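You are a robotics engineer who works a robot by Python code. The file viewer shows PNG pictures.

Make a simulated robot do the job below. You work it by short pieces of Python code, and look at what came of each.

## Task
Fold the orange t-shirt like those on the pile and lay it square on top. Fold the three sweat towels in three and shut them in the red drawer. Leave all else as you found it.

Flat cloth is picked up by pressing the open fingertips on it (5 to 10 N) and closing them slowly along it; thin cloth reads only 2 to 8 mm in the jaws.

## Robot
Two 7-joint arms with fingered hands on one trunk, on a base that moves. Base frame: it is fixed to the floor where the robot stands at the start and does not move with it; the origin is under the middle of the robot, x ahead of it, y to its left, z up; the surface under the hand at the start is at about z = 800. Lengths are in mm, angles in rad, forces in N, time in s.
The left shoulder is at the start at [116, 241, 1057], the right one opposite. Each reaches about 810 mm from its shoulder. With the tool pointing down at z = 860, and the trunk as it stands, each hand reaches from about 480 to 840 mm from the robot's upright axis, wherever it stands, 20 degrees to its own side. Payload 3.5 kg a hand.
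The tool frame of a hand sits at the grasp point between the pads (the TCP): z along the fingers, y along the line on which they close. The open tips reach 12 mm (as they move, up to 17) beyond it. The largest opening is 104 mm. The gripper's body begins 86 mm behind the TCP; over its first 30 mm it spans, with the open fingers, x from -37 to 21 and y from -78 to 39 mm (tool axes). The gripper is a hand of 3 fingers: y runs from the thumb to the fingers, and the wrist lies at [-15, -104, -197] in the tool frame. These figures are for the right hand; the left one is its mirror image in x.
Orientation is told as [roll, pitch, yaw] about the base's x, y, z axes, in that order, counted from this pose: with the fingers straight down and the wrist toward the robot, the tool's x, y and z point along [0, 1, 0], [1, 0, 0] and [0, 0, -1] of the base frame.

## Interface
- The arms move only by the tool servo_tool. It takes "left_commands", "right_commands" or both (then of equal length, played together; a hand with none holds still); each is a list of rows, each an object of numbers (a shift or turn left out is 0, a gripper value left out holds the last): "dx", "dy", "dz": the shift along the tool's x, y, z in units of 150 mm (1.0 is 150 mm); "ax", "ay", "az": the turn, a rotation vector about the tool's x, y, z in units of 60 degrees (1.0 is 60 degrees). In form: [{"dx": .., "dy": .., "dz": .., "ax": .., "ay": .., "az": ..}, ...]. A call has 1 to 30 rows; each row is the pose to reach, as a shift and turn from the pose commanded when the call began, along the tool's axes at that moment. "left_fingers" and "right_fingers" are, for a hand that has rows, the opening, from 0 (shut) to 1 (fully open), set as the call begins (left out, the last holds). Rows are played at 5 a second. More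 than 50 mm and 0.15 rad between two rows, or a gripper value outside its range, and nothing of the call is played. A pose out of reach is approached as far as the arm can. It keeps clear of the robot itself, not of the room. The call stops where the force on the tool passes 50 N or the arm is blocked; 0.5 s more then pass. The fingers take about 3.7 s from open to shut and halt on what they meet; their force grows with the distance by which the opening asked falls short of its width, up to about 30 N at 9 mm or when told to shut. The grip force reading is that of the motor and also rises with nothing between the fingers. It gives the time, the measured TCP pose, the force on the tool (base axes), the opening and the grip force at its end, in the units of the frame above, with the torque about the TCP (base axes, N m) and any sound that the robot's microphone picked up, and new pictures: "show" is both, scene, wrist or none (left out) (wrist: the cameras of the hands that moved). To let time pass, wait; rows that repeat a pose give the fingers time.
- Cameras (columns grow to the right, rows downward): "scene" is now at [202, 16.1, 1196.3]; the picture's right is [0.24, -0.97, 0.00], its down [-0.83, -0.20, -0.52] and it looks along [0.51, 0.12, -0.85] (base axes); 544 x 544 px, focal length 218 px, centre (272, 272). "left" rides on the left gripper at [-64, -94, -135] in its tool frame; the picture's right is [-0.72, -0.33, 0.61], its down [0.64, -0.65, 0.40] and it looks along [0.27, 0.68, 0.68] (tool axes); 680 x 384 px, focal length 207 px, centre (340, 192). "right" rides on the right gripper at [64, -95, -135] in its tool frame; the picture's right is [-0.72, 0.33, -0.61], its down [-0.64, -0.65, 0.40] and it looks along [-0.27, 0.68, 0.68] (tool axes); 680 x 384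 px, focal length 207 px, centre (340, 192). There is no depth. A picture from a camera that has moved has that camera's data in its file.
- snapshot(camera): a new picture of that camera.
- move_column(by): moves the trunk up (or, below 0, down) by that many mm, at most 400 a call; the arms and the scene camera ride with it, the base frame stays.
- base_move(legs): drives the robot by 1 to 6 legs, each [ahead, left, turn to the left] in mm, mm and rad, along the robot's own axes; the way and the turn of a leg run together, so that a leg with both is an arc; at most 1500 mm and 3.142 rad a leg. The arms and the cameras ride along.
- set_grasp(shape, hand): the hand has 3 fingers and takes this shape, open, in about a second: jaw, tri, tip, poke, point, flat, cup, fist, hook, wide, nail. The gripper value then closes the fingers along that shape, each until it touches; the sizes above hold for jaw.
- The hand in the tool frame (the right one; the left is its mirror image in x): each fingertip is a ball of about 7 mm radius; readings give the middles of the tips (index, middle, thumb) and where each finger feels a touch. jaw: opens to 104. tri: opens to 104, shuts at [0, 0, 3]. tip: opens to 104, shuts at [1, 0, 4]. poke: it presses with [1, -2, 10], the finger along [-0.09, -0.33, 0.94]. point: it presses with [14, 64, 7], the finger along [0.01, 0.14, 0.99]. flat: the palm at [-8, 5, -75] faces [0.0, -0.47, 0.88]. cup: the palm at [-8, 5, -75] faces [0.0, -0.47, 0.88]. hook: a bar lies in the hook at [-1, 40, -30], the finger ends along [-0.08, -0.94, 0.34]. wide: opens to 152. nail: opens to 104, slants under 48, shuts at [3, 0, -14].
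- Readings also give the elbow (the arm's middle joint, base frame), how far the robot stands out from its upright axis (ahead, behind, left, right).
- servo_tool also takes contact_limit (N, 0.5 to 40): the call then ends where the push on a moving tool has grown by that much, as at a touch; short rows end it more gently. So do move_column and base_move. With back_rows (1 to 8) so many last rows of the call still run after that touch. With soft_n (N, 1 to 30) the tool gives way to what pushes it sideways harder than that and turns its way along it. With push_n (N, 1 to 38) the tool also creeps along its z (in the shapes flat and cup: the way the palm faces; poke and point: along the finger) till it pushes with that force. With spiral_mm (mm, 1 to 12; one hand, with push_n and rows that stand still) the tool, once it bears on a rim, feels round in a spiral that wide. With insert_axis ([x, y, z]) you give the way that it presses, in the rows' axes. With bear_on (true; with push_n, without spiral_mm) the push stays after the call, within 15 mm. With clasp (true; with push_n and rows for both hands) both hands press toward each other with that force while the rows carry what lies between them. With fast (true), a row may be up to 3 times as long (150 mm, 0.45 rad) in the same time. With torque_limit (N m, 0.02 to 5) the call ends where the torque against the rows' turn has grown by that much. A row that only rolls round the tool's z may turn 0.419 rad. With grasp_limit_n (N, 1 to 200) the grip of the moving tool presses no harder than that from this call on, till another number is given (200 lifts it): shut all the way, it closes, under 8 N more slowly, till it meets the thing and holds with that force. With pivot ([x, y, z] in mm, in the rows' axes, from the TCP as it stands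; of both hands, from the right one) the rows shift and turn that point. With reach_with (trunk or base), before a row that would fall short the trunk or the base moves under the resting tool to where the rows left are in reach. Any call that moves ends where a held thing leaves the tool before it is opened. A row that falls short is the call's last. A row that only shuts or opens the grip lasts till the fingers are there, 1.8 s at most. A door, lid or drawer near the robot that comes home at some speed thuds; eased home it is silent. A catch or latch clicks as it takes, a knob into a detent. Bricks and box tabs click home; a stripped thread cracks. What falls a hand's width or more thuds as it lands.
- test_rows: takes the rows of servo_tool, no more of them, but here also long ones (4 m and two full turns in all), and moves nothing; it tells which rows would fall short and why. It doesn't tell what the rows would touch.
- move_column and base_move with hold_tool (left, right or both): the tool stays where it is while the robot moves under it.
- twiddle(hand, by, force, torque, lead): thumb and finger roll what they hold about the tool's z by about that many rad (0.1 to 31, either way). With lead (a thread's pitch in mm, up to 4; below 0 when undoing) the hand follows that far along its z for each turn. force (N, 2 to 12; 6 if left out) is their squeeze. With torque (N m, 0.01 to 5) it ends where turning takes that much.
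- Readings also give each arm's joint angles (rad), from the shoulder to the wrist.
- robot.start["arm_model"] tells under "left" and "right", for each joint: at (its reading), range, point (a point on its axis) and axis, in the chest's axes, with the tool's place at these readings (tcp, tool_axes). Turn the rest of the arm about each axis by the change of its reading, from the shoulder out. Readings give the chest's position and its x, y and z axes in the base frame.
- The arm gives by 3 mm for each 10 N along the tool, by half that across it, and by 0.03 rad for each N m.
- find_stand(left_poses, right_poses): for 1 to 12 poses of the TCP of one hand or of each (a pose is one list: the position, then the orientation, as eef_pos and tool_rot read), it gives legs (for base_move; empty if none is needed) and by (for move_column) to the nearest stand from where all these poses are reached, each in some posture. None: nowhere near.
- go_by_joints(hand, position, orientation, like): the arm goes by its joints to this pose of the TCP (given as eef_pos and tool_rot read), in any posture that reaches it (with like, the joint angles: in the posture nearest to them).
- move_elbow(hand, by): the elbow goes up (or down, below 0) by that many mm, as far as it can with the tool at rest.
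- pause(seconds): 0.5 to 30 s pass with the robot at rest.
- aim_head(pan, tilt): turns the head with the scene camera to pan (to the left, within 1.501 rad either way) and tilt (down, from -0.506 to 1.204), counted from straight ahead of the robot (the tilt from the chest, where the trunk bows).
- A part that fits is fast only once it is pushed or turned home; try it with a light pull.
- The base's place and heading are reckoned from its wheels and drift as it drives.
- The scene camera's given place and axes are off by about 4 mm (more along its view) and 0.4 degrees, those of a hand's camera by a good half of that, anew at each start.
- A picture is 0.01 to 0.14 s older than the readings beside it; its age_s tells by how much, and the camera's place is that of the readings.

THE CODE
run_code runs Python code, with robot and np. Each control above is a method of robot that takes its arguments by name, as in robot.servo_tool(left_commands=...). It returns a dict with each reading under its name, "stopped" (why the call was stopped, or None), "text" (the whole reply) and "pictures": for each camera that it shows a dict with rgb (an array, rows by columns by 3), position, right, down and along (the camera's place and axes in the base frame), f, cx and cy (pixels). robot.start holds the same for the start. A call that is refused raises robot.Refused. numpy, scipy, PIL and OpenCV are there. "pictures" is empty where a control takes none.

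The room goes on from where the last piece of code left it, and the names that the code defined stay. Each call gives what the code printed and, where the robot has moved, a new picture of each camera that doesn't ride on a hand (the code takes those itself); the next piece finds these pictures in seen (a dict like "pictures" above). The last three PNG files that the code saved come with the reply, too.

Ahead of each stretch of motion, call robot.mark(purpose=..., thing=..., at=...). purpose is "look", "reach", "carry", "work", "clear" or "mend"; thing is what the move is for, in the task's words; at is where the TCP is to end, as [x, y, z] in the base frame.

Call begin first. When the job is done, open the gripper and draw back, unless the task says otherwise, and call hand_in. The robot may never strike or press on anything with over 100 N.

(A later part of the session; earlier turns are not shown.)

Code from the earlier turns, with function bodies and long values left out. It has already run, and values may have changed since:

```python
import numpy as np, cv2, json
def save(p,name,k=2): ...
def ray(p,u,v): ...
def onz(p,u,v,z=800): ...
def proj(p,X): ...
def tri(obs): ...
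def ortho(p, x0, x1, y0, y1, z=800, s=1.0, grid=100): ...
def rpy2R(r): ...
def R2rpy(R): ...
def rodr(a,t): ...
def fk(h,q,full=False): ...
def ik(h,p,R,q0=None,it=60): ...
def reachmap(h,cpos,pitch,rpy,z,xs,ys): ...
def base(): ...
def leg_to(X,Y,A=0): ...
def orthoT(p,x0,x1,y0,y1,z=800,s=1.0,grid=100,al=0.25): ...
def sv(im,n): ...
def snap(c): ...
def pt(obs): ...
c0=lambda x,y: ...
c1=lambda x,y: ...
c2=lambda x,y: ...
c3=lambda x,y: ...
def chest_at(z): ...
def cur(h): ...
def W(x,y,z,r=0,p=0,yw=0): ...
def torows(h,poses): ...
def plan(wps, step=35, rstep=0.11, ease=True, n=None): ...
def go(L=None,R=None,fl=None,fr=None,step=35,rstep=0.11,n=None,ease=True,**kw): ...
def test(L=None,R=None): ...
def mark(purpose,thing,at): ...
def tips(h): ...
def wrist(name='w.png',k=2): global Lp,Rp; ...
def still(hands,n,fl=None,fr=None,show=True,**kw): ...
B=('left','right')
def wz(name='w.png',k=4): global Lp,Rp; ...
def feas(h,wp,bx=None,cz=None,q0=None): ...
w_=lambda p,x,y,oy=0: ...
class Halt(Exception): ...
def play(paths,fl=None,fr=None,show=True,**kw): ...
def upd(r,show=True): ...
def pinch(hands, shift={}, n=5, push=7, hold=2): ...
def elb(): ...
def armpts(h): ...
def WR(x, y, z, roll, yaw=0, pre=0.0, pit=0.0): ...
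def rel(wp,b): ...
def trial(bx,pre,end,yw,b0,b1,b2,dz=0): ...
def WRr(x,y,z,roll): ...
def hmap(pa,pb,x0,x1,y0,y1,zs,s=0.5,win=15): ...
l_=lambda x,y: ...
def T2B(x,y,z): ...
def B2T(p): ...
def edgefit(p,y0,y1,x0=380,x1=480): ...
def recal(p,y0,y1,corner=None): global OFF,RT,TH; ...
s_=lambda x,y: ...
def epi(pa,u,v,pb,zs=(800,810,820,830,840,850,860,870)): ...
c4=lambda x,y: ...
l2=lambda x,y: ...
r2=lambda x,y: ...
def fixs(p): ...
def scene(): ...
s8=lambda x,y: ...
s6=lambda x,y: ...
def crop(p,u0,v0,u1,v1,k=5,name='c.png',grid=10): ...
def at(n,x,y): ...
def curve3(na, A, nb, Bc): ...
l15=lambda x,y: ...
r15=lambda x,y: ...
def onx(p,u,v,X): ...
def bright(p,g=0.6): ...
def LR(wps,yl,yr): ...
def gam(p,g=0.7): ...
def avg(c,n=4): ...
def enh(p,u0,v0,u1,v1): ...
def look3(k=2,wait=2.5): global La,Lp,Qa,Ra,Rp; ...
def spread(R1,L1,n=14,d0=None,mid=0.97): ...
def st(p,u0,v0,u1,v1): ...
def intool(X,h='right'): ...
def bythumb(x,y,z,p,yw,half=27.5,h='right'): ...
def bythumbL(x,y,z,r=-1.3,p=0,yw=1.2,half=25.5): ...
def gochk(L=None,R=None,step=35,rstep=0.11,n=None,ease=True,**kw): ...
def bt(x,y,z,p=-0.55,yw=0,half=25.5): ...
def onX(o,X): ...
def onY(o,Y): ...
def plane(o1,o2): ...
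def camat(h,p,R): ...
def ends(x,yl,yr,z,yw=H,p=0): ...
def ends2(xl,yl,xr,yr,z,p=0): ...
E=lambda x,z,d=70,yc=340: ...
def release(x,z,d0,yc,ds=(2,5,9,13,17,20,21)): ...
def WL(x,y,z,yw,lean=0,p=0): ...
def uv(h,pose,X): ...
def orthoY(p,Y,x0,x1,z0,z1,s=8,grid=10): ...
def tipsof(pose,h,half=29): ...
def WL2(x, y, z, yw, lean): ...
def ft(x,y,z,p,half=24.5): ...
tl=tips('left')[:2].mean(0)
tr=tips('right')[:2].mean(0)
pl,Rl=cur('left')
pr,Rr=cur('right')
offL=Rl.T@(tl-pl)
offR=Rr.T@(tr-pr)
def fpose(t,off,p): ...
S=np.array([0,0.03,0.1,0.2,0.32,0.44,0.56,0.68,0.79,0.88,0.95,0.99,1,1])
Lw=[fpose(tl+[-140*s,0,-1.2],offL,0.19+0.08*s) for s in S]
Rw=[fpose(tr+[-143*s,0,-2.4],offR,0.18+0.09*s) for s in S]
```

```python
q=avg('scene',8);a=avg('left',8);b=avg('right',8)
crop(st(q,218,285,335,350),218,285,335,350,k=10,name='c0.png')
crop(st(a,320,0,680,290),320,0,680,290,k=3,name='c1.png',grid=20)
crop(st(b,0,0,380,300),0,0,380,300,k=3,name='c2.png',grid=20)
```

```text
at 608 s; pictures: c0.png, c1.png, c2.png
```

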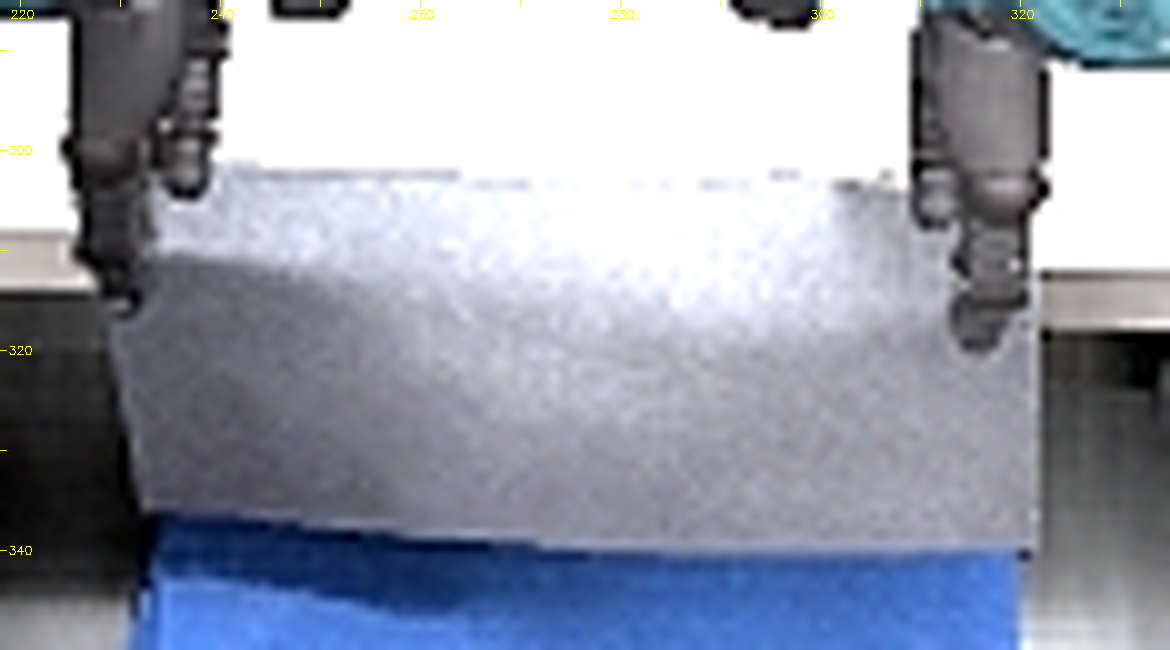

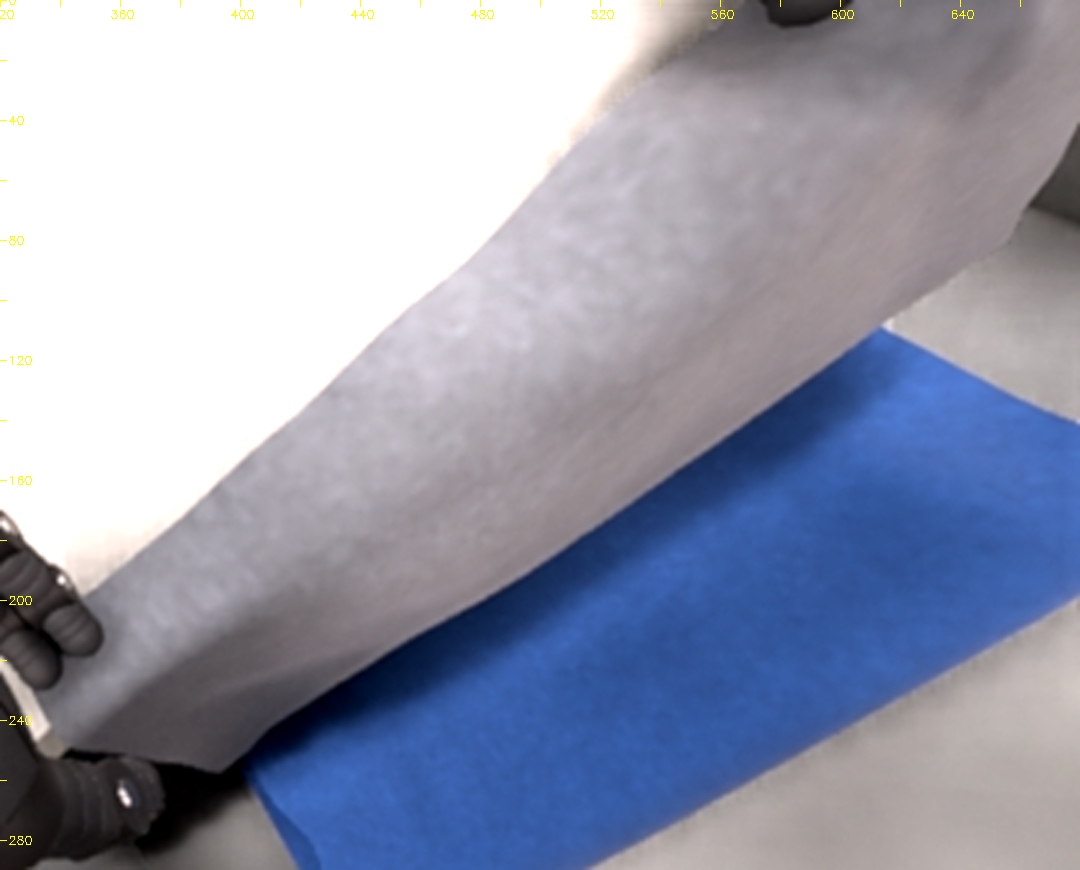

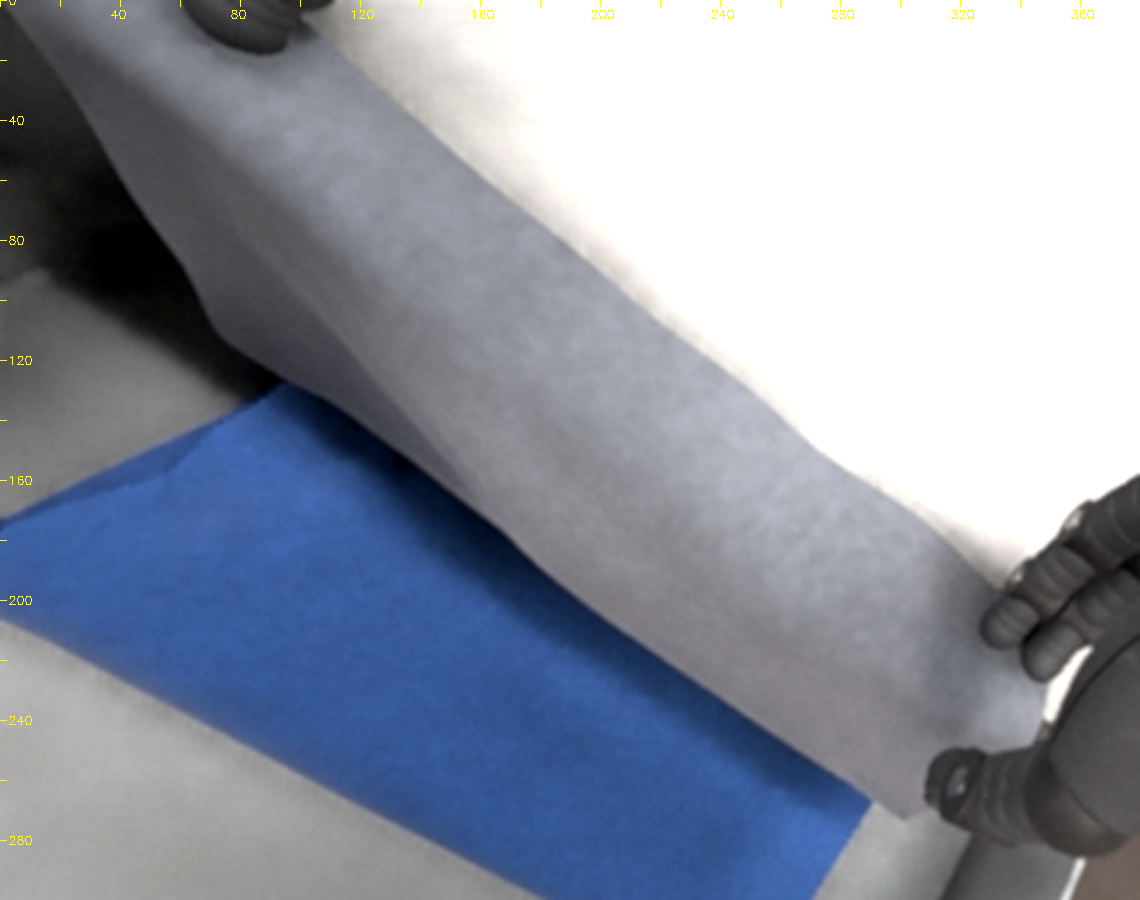

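```python
Lp=a;Rp=b
crop(st(b,340,230,560,384),340,230,560,384,k=5,name='c3.png')
crop(st(a,220,230,400,345),220,230,400,345,k=6,name='c4.png')
print('low R',pt([at('c2',905,818),at('c0',1035,550),at('c1',1005,245)]),'low L',pt([at('c1',222,771),at('c2',222,335),at('c0',143,512)]))
print([B2T(onz(*at('c0',*o),800)).round(1).tolist() for o in [(20,230),(1120,272)]])
```

```text
low R (array([397.9, 200.5, 724.5]), [array([-2. ,  3.1]), array([ 0.4, -0.5]), array([-5.9,  0. ])]) low L (array([404.2, 473.3, 700.1]), [array([-1.2, -0.2]), array([-0.4,  2.2]), array([ 0.1, -0.3])])
[[433.8, 503.4, 800.0], [441.9, 184.9, 800.0]]
at 608 s; pictures: c3.png, c4.png
```

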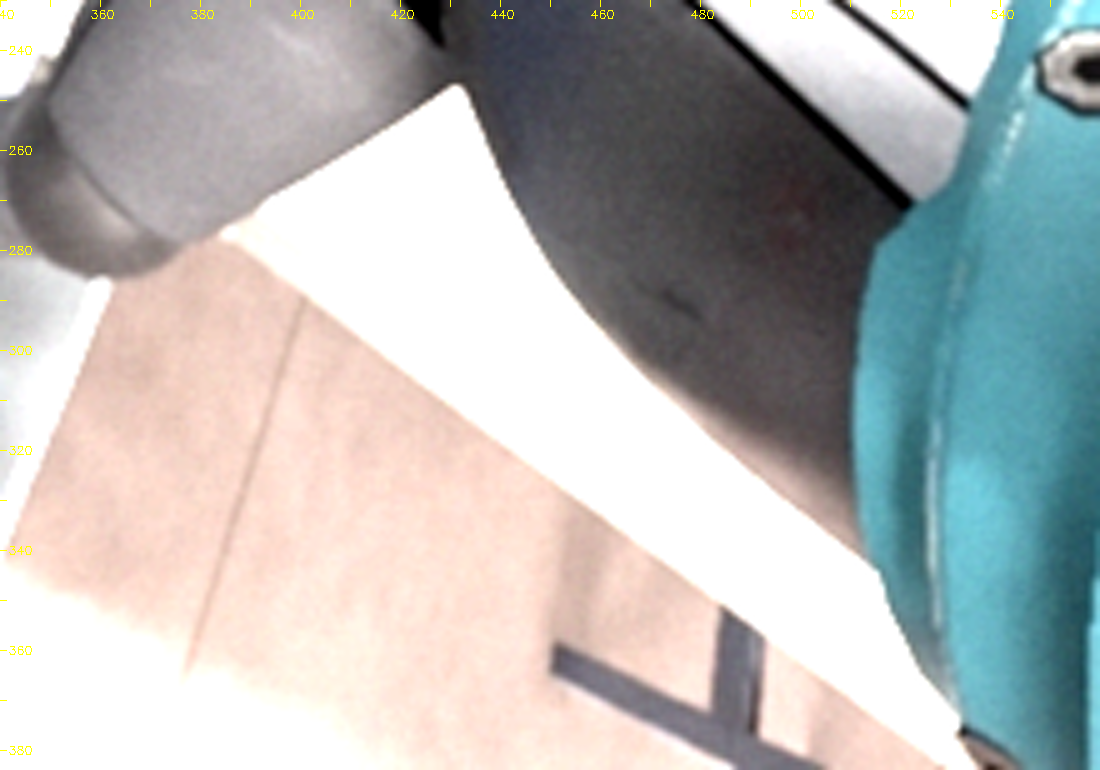

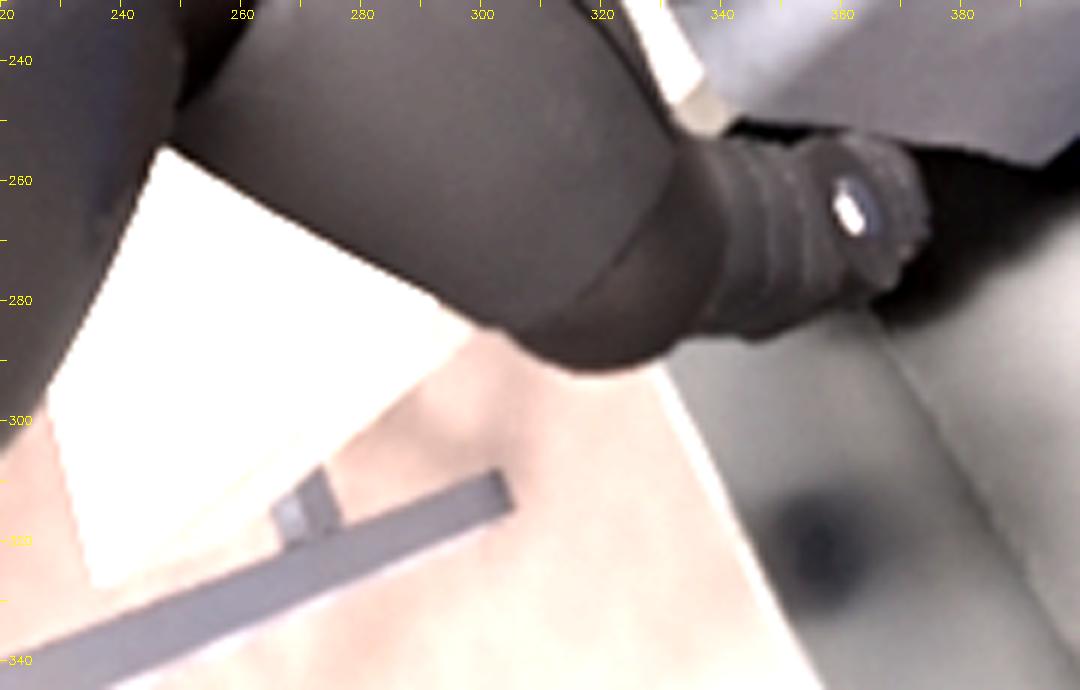

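```python
print([B2T(onz(*o,800)).round(1).tolist() for o in [at('c4',672,102),at('c4',697,84),l2(588,562),l2(474,655)]])
print([B2T(onz(*o,800)).round(1).tolist() for o in [r2(790,1312),r2(900,1400),r2(1040,1508),at('c2',1048,720)]])
sv(orthoT(gam(b,1.0),400,480,40,300,z=800,s=4,grid=10),'o.png')
```

```text
[[431.3, 491.2, 800.0], [431.0, 485.7, 800.0], [428.2, 549.1, 800.0], [427.0, 651.0, 800.0]]
[[448.1, 137.3, 800.0], [449.6, 35.1, 800.0], [454.5, -138.5, 800.0], [443.4, 204.1, 800.0]]
at 608 s; pictures: o.png
```

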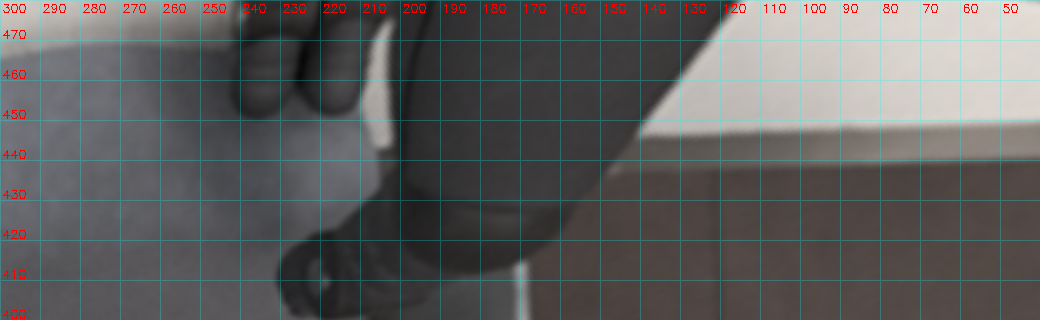

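```python
pl,Rl=cur('left');pr,Rr=cur('right')
play({'left':[(pl+[-10.5*s,0,0],Rl) for s in (0.5,1,1)],'right':[(pr+[-4.5*s,0,-0.5],Rr) for s in (0.5,1,1)]})
print(tips('left').round(1),tips('right').round(1))
look3(wait=1.5)
```

```text
t 609.3 | l [415.  461.3 820.1] [0.   0.27 0.  ] F[0.6, -0.6, 4.5] gap 34.5 gf 0 | r [427.2 232.3 820.7] [0.01 0.26 0.  ] F[2.8, 0.6, 3.9] gap 36.3 gf 0 {'stops so far': 1}
[[436.6 456.8 809.4]
 [436.8 472.8 809.6]
 [389.7 461.  823.8]] [[450.5 238.1 810.3]
 [450.6 221.4 810.2]
 [402.9 232.  824.7]]
at 610 s; pictures: scene, w.png
```

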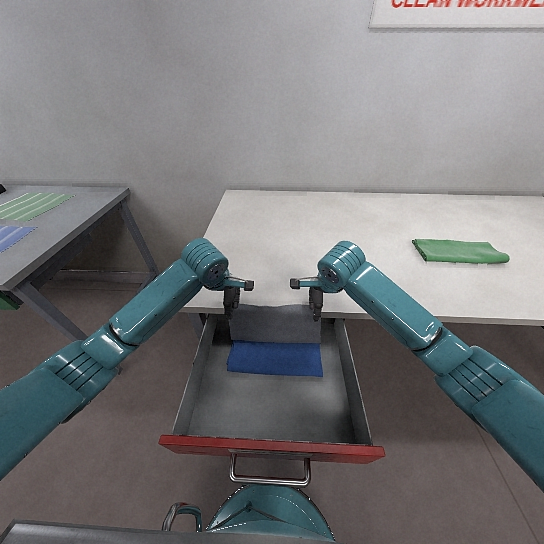

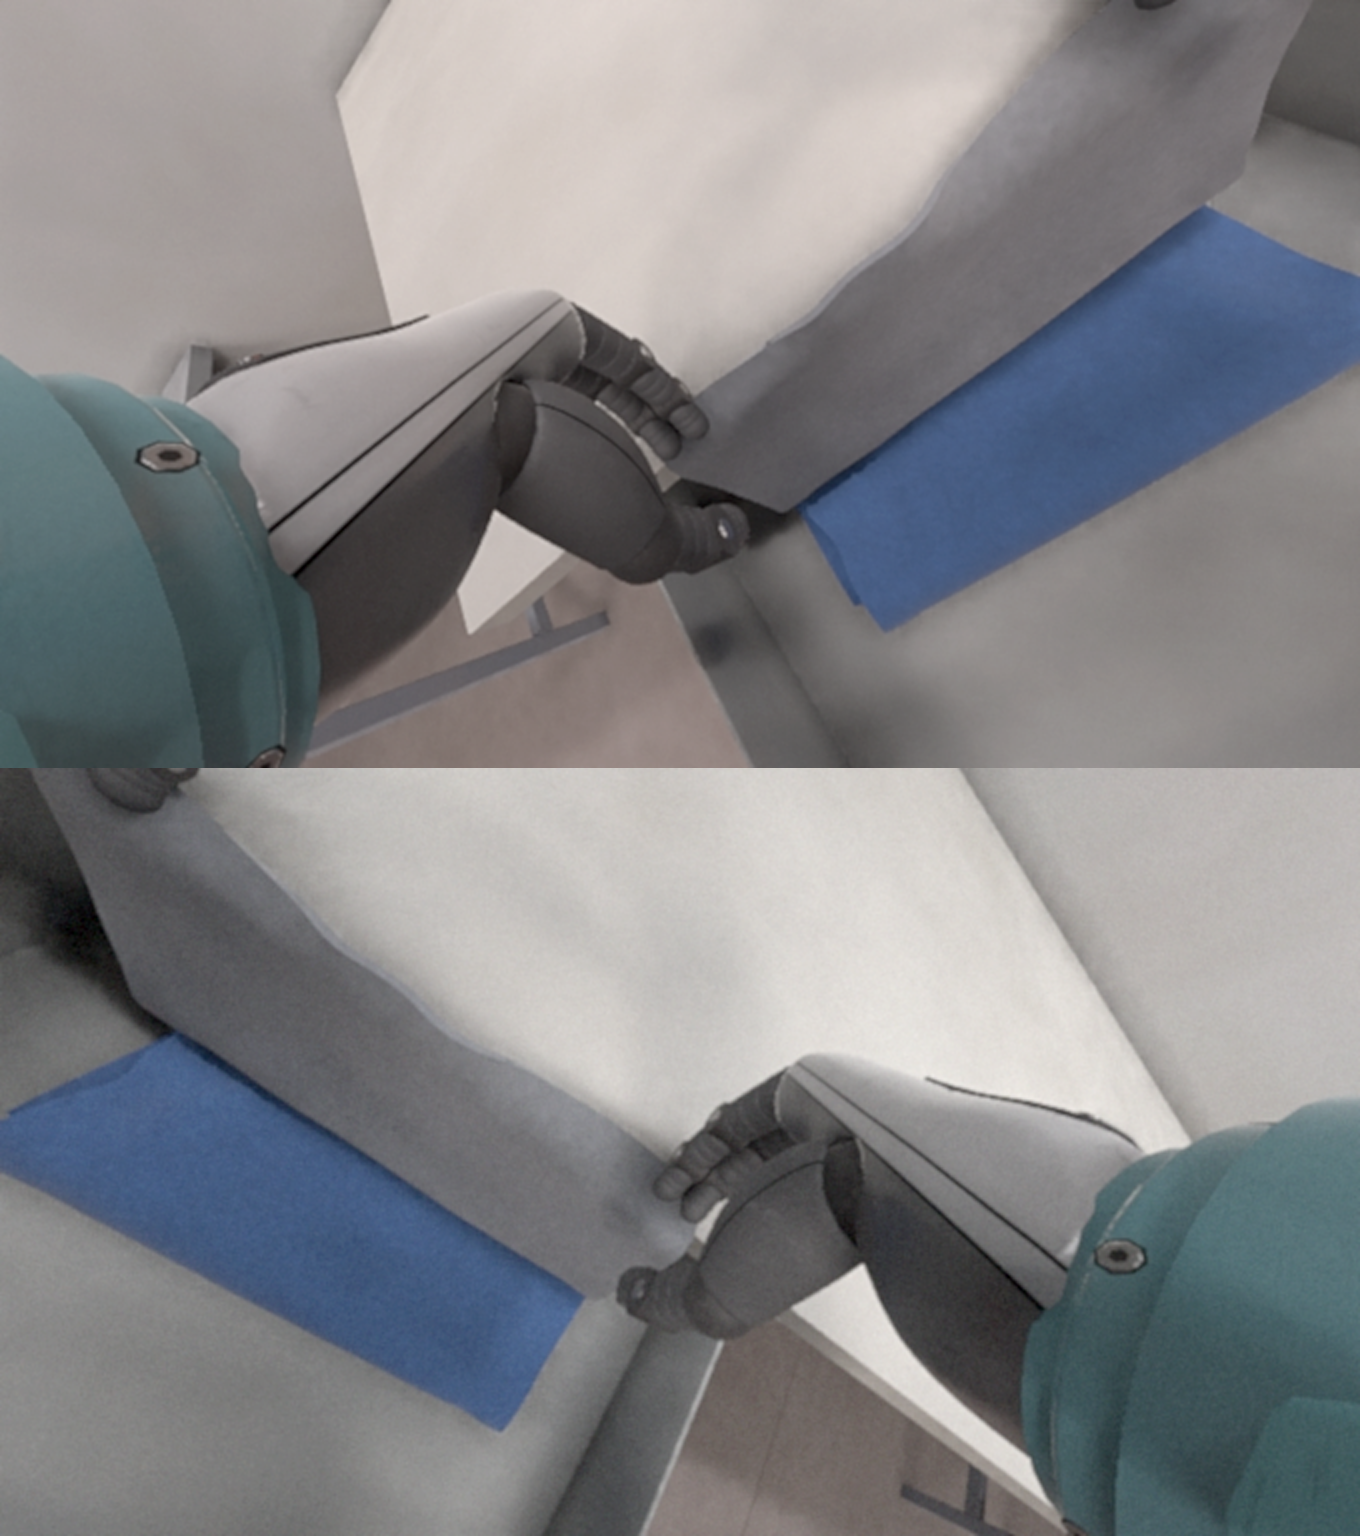

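```python
q=avg('scene',8);a=avg('left',8);b=avg('right',8)
crop(st(q,218,285,335,350),218,285,335,350,k=10,name='c0.png')
crop(st(a,500,0,680,140),500,0,680,140,k=6,name='c1.png',grid=20)
crop(st(b,240,160,380,290),240,160,380,290,k=7,name='c2.png',grid=20)
```

```text
at 610 s; pictures: c0.png, c1.png, c2.png
```

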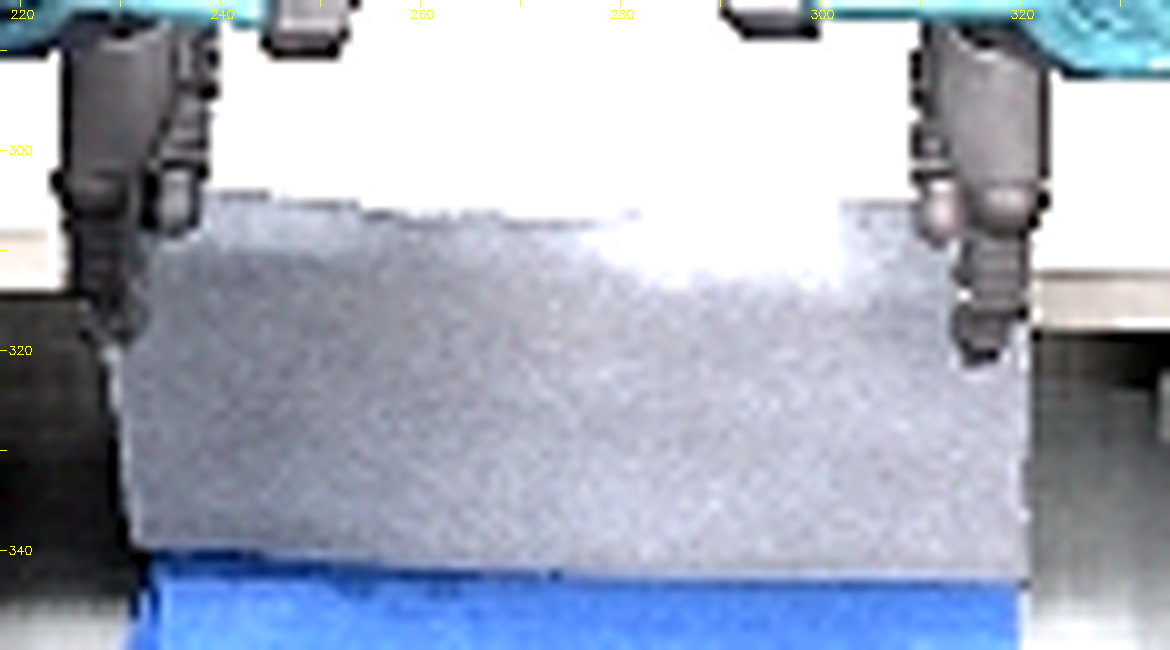

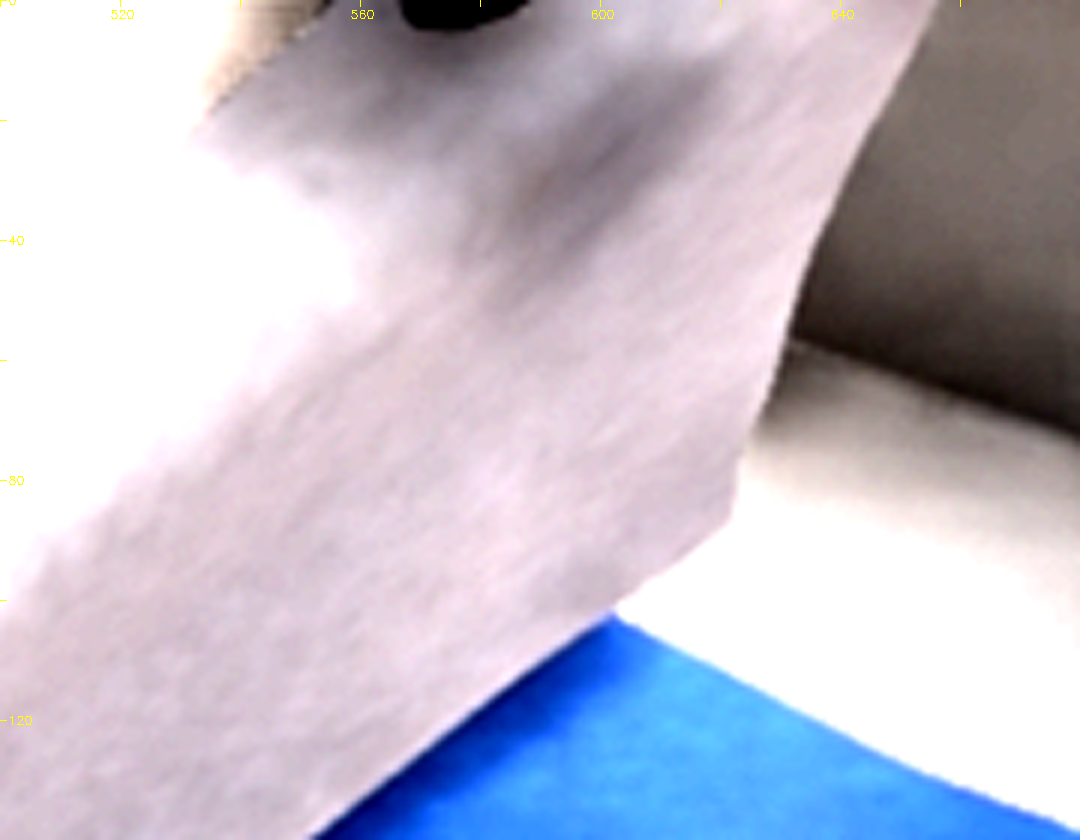

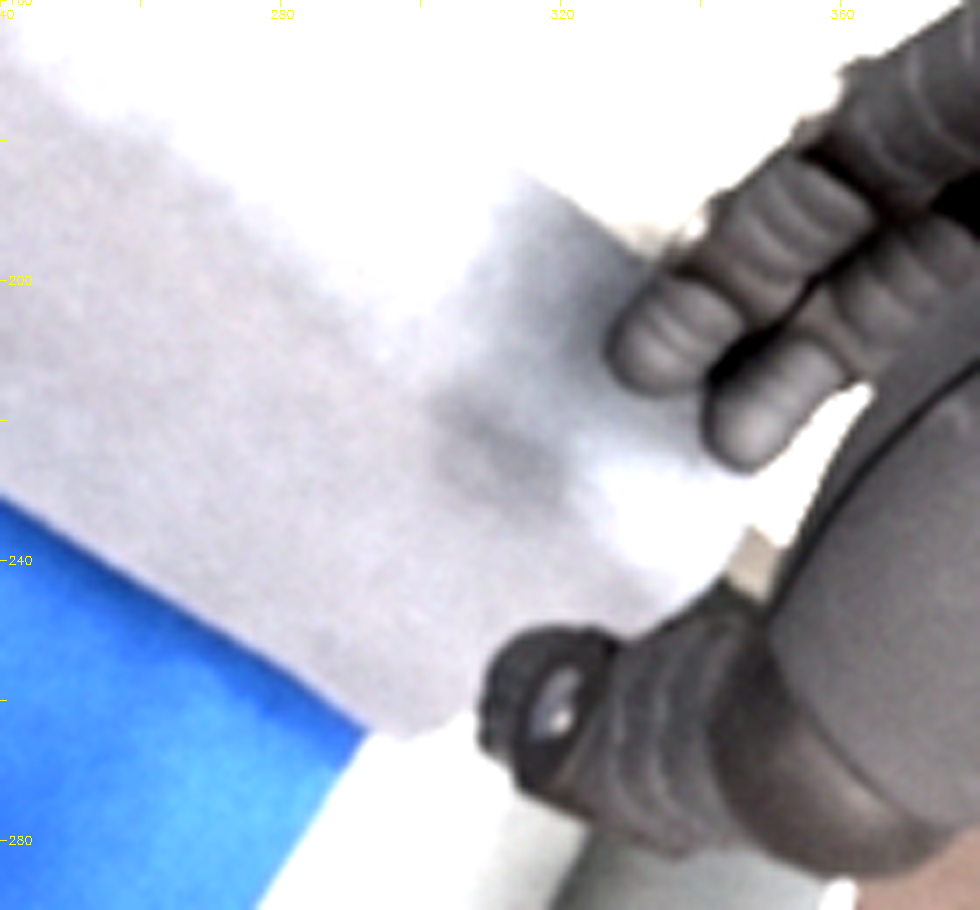

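```python
print('low R',pt([at('c2',405,740),at('c0',1030,582),at('c1',730,520)]))
print('low L',pt([l2(785,513),r2(140,1003),at('c0',135,545)]))
print([onY(at('c2',*o),208).tolist() for o in [(750,528),(725,580),(680,610),(640,630),(470,715)]])
print([onY(at('c1',*o),208).tolist() for o in [(935,2),(850,175),(795,330),(740,460)]])
print([onY(o,480).tolist() for o in [r2(35,770),r2(70,850),r2(100,920),r2(130,990)]])
```

```text
low R (array([401.2, 199.2, 701.4]), [array([-0.3,  3.5]), array([ 0.1, -0.8]), array([-5.8,  1.9])])
low L (array([395.6, 475.6, 693.7]), [array([-0.6, -1. ]), array([-1.3,  1.4]), array([-0.1, -0.1])])
[[442.3, 208.0, 799.1], [433.7, 208.0, 800.1], [428.9, 208.0, 792.2], [425.5, 208.0, 783.7], [409.0, 208.0, 741.9]]
[[417.6, 208.0, 788.9], [413.5, 208.0, 769.4], [407.1, 208.0, 748.9], [401.5, 208.0, 728.0]]
[[425.7, 480.0, 795.3], [418.6, 480.0, 768.9], [410.3, 480.0, 738.7], [399.1, 480.0, 698.1]]
at 610 s; pictures: none, as the robot has not moved
```

```python
mark('mend','grey sweat towel: pinch the corners of its top edge',(482,462,814))
tl=tips('left')[:2].mean(0);tr=tips('right')[:2].mean(0)
pl,Rl=cur('left');pr,Rr=cur('right')
offL=Rl.T@(tl-pl);offR=Rr.T@(tr-pr)
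S=[0.04,0.15,0.32,0.52,0.72,0.88,0.97,1,1];Pp=[0.27,0.27,0.27,0.26,0.22,0.16,0.1,0.05,0.03]
Lw=[fpose(tl+[69*s,0,0],offL,p_) for s,p_ in zip(S,Pp)];Rw=[fpose(tr+[64*s,0,0],offR,p_) for s,p_ in zip(S,Pp)]
play({'left':Lw,'right':Rw})
print(tips('left').round(1),tips('right').round(1))
look3(wait=1.0)
```

```text
t 612.7 | l [482.  461.2 815.3] [0.   0.03 0.  ] F[-0.8, 0.0, 3.8] gap 34.0 gf 0 | r [488.8 232.9 815.4] [ 0.    0.04 -0.  ] F[-0.5, 0.9, 4.9] gap 35.2 gf 0 {'stops so far': 1}
[[506.6 455.5 810. ]
 [505.7 472.6 810.3]
 [456.5 461.  812.9]] [[513.9 238.6 810.5]
 [513.5 221.7 810.8]
 [464.2 232.6 813.8]]
at 613 s; pictures: scene, w.png
```

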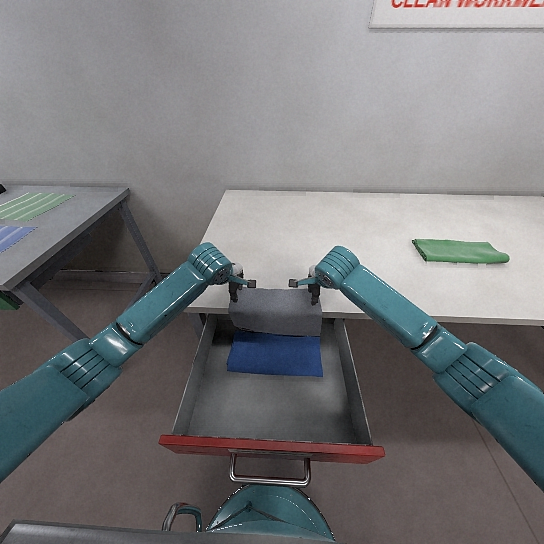

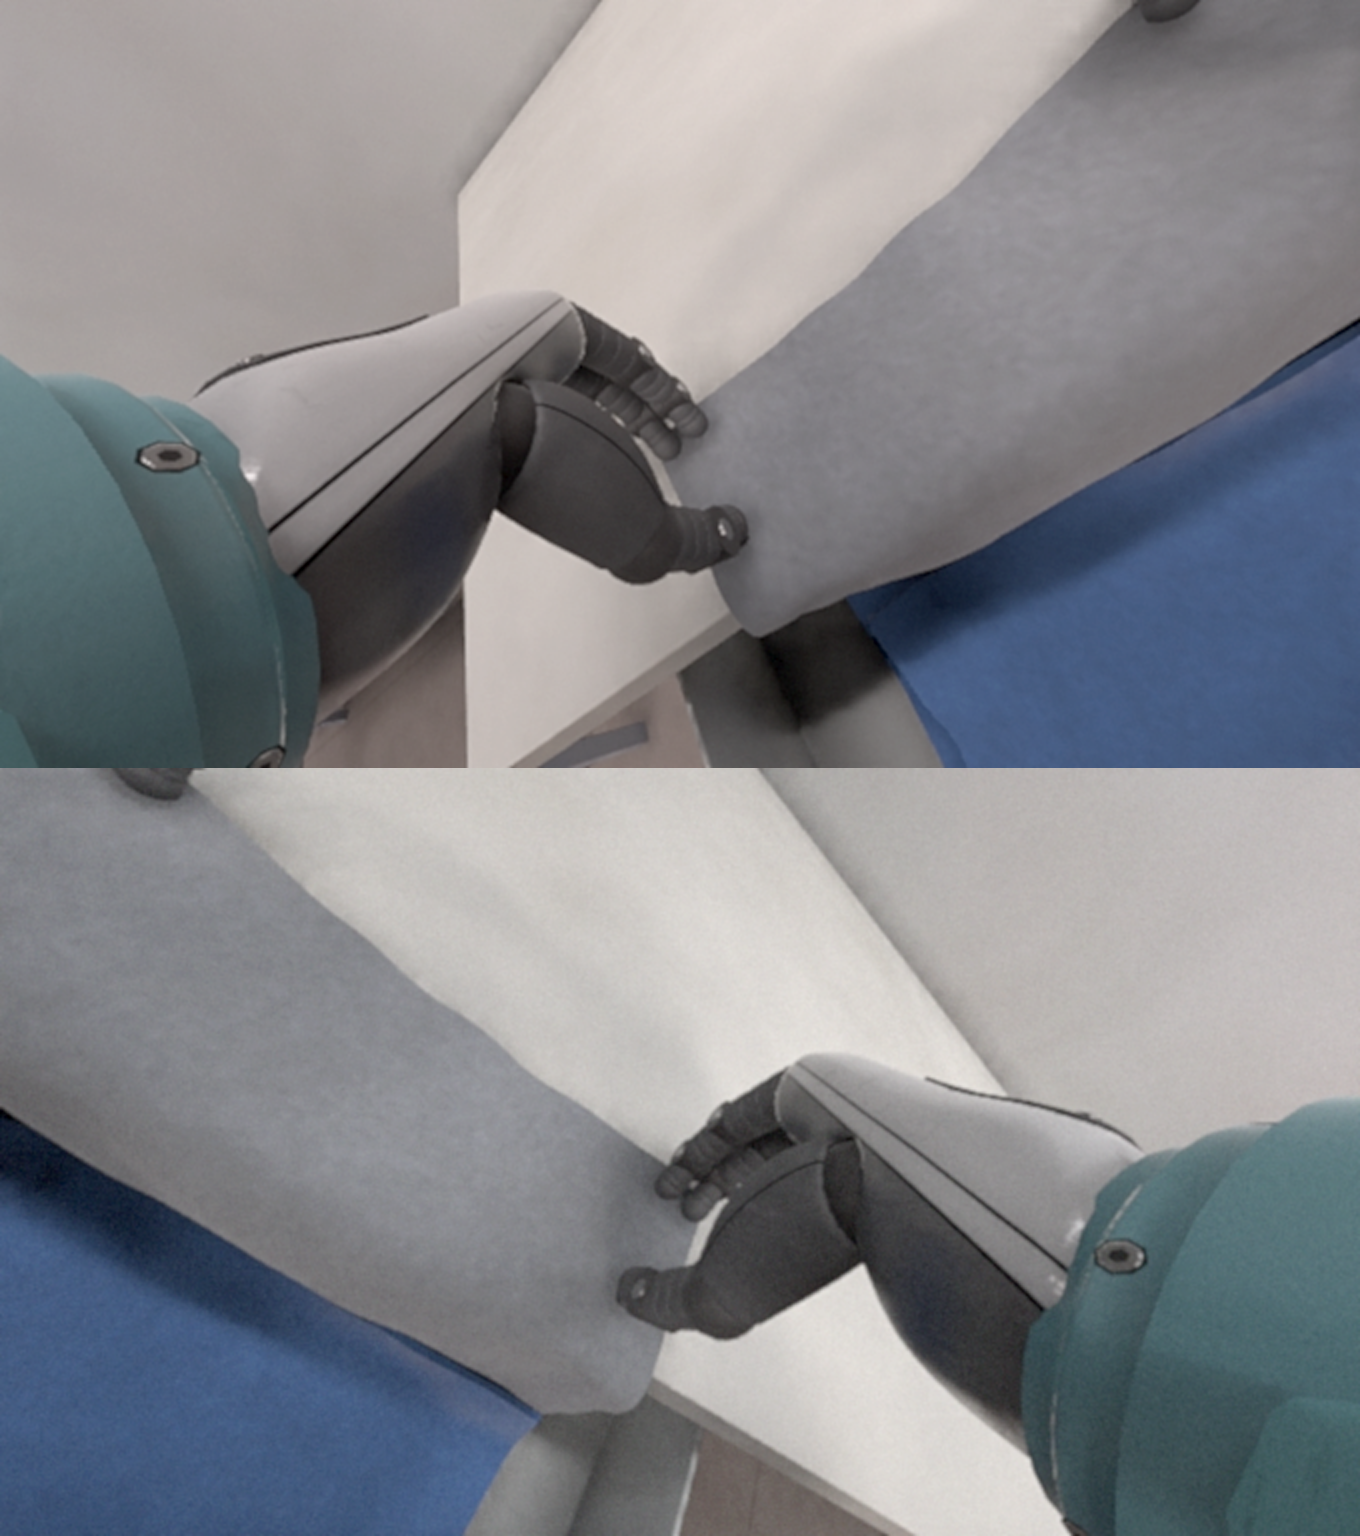

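```python
pl,Rl=cur('left');pr,Rr=cur('right')
R0=rpy2R([0,0,0])
play({'left':[(pl,R0)]*2,'right':[(pr,R0)]*2},push_n=7)
print(tips('left').round(1),tips('right').round(1))
pinch(B,{'left':(-7,0),'right':(-7,0)},n=5,push=7,hold=3)
print(tips('left').round(1),tips('right').round(1))
pl,Rl=cur('left');pr,Rr=cur('right')
go([(pl+[-1,0,8],R0),(pl+[-12,-1,35],R0)],[(pr+[-1,0,8],R0),(pr+[-12,1,35],R0)],step=12)
print(tips('left').round(1),tips('right').round(1))
look3(wait=0.5)
```

```text
t 613.8 | l [482.  461.  814.5] [0. 0. 0.] F[0.3, -0.1, 5.6] gap 34.7 gf 0 | r [488.5 232.6 814.6] [-0. -0.  0.] F[-0.1, 0.4, 6.1] gap 35.0 gf 0 {'stops so far': 1}
[[506.7 454.2 810.5]
 [505.7 472.5 810.2]
 [456.6 460.8 811.3]] [[513.7 238.6 810.6]
 [513.6 221.8 811.1]
 [464.  232.2 812.1]]
t 615.9 | l [475.1 461.3 815.2] [0. 0. 0.] F[0.4, 0.0, 8.1] gap 0.0 gf 30 | r [482.  233.1 815.2] [-0. -0.  0.] F[0.3, 0.7, 8.0] gap 0.0 gf 30 {'stops so far': 1}
[[477.3 453.8 811.2]
 [477.4 471.1 810.8]
 [462.9 461.3 811.4]] [[485.  239.2 810.9]
 [485.4 222.4 810.5]
 [472.2 233.  810.8]]
t 617.6 | l [463.6 460.9 846.4] [-0.    0.   -0.01] F[0.2, -0.4, -0.5] gap 0.0 gf 30 | r [470.5 233.  845.7] [-0.  0. -0.] F[0.2, 0.6, -0.5] gap 0.0 gf 30 {'stops so far': 1}
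[[467.3 454.9 842.2]
 [464.7 472.2 842.6]
 [452.5 461.2 842.3]] [[473.6 239.1 841.4]
 [474.5 223.3 840.7]
 [462.3 233.6 841.8]]
at 618 s; pictures: scene, w.png
```

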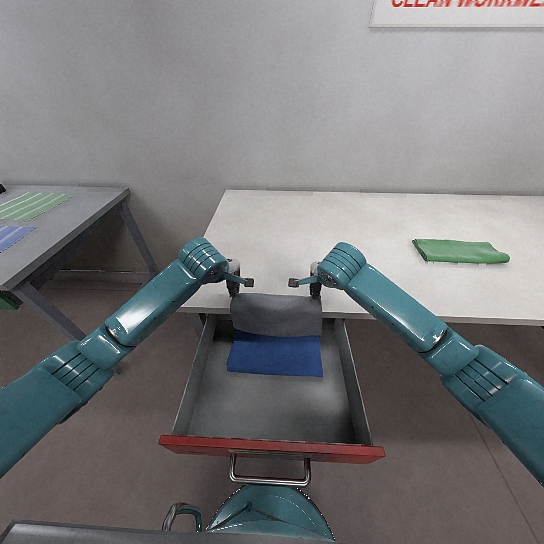

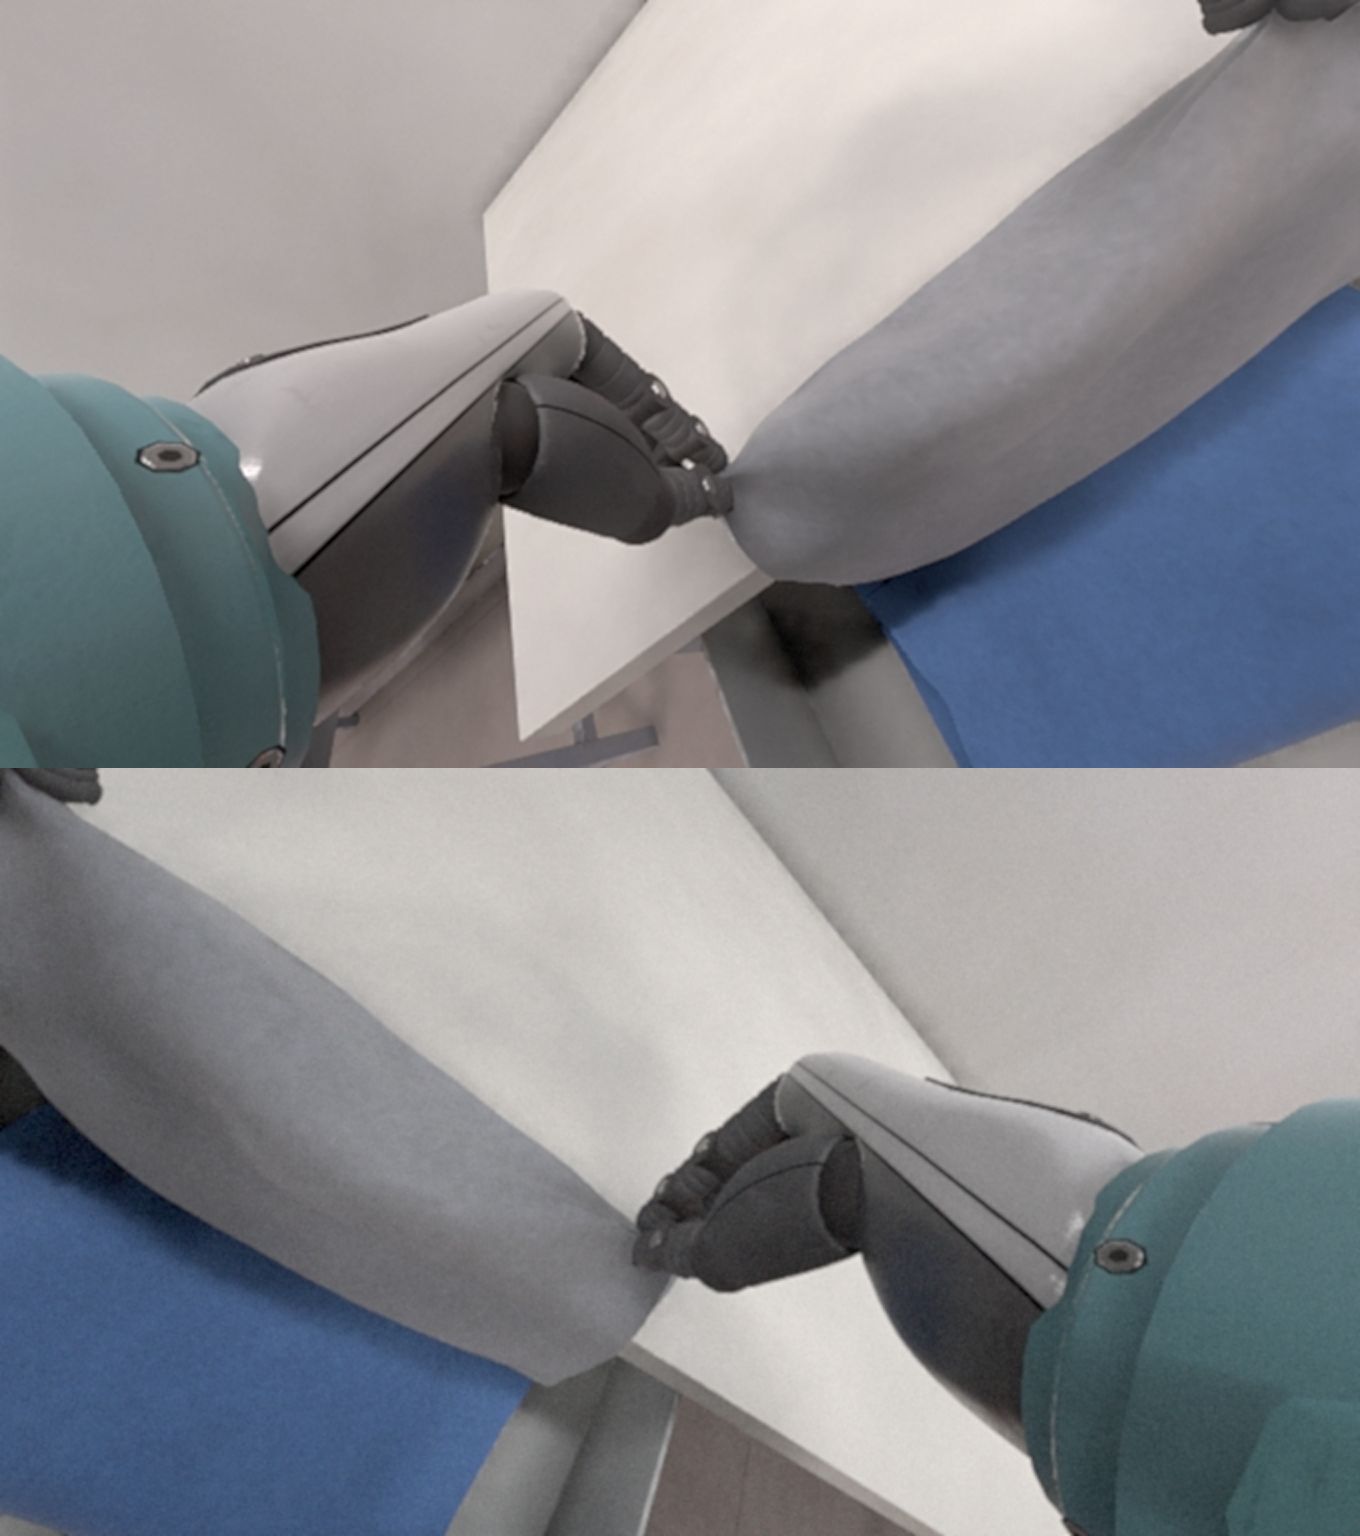

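```python
mark('mend','grey sweat towel: lift it open',(405,454,1030))
def E0(x,z,p=0,d=114,yc=340,sk=0.028): return W(x-d*sk,yc+d,z,0,p,sk),W(x+d*sk,yc-d,z,0,p,sk)
wl=[(440,890,0,346),(422,950,0,343),(408,1030,0,340)]
gochk([E0(x,z,p,114,yc)[0] for x,z,p,yc in wl],[E0(x,z,p,114,yc)[1] for x,z,p,yc in wl],step=22)
look3(wait=1.5)
q=avg('scene',6);crop(gam(q),170,200,380,420,k=5,name='c0.png')
```

```text
t 620.5 | l [ 405.1  454.4 1029.8] [0.   0.   0.03] F[0.2, -0.5, -0.8] gap 0.0 gf 30 | r [ 411.   225.9 1029.9] [0.   0.01 0.03] F[0.6, 0.6, -0.4] gap 0.0 gf 30 {'stops so far': 1}
at 624 s; pictures: scene, w.png, c0.png
```

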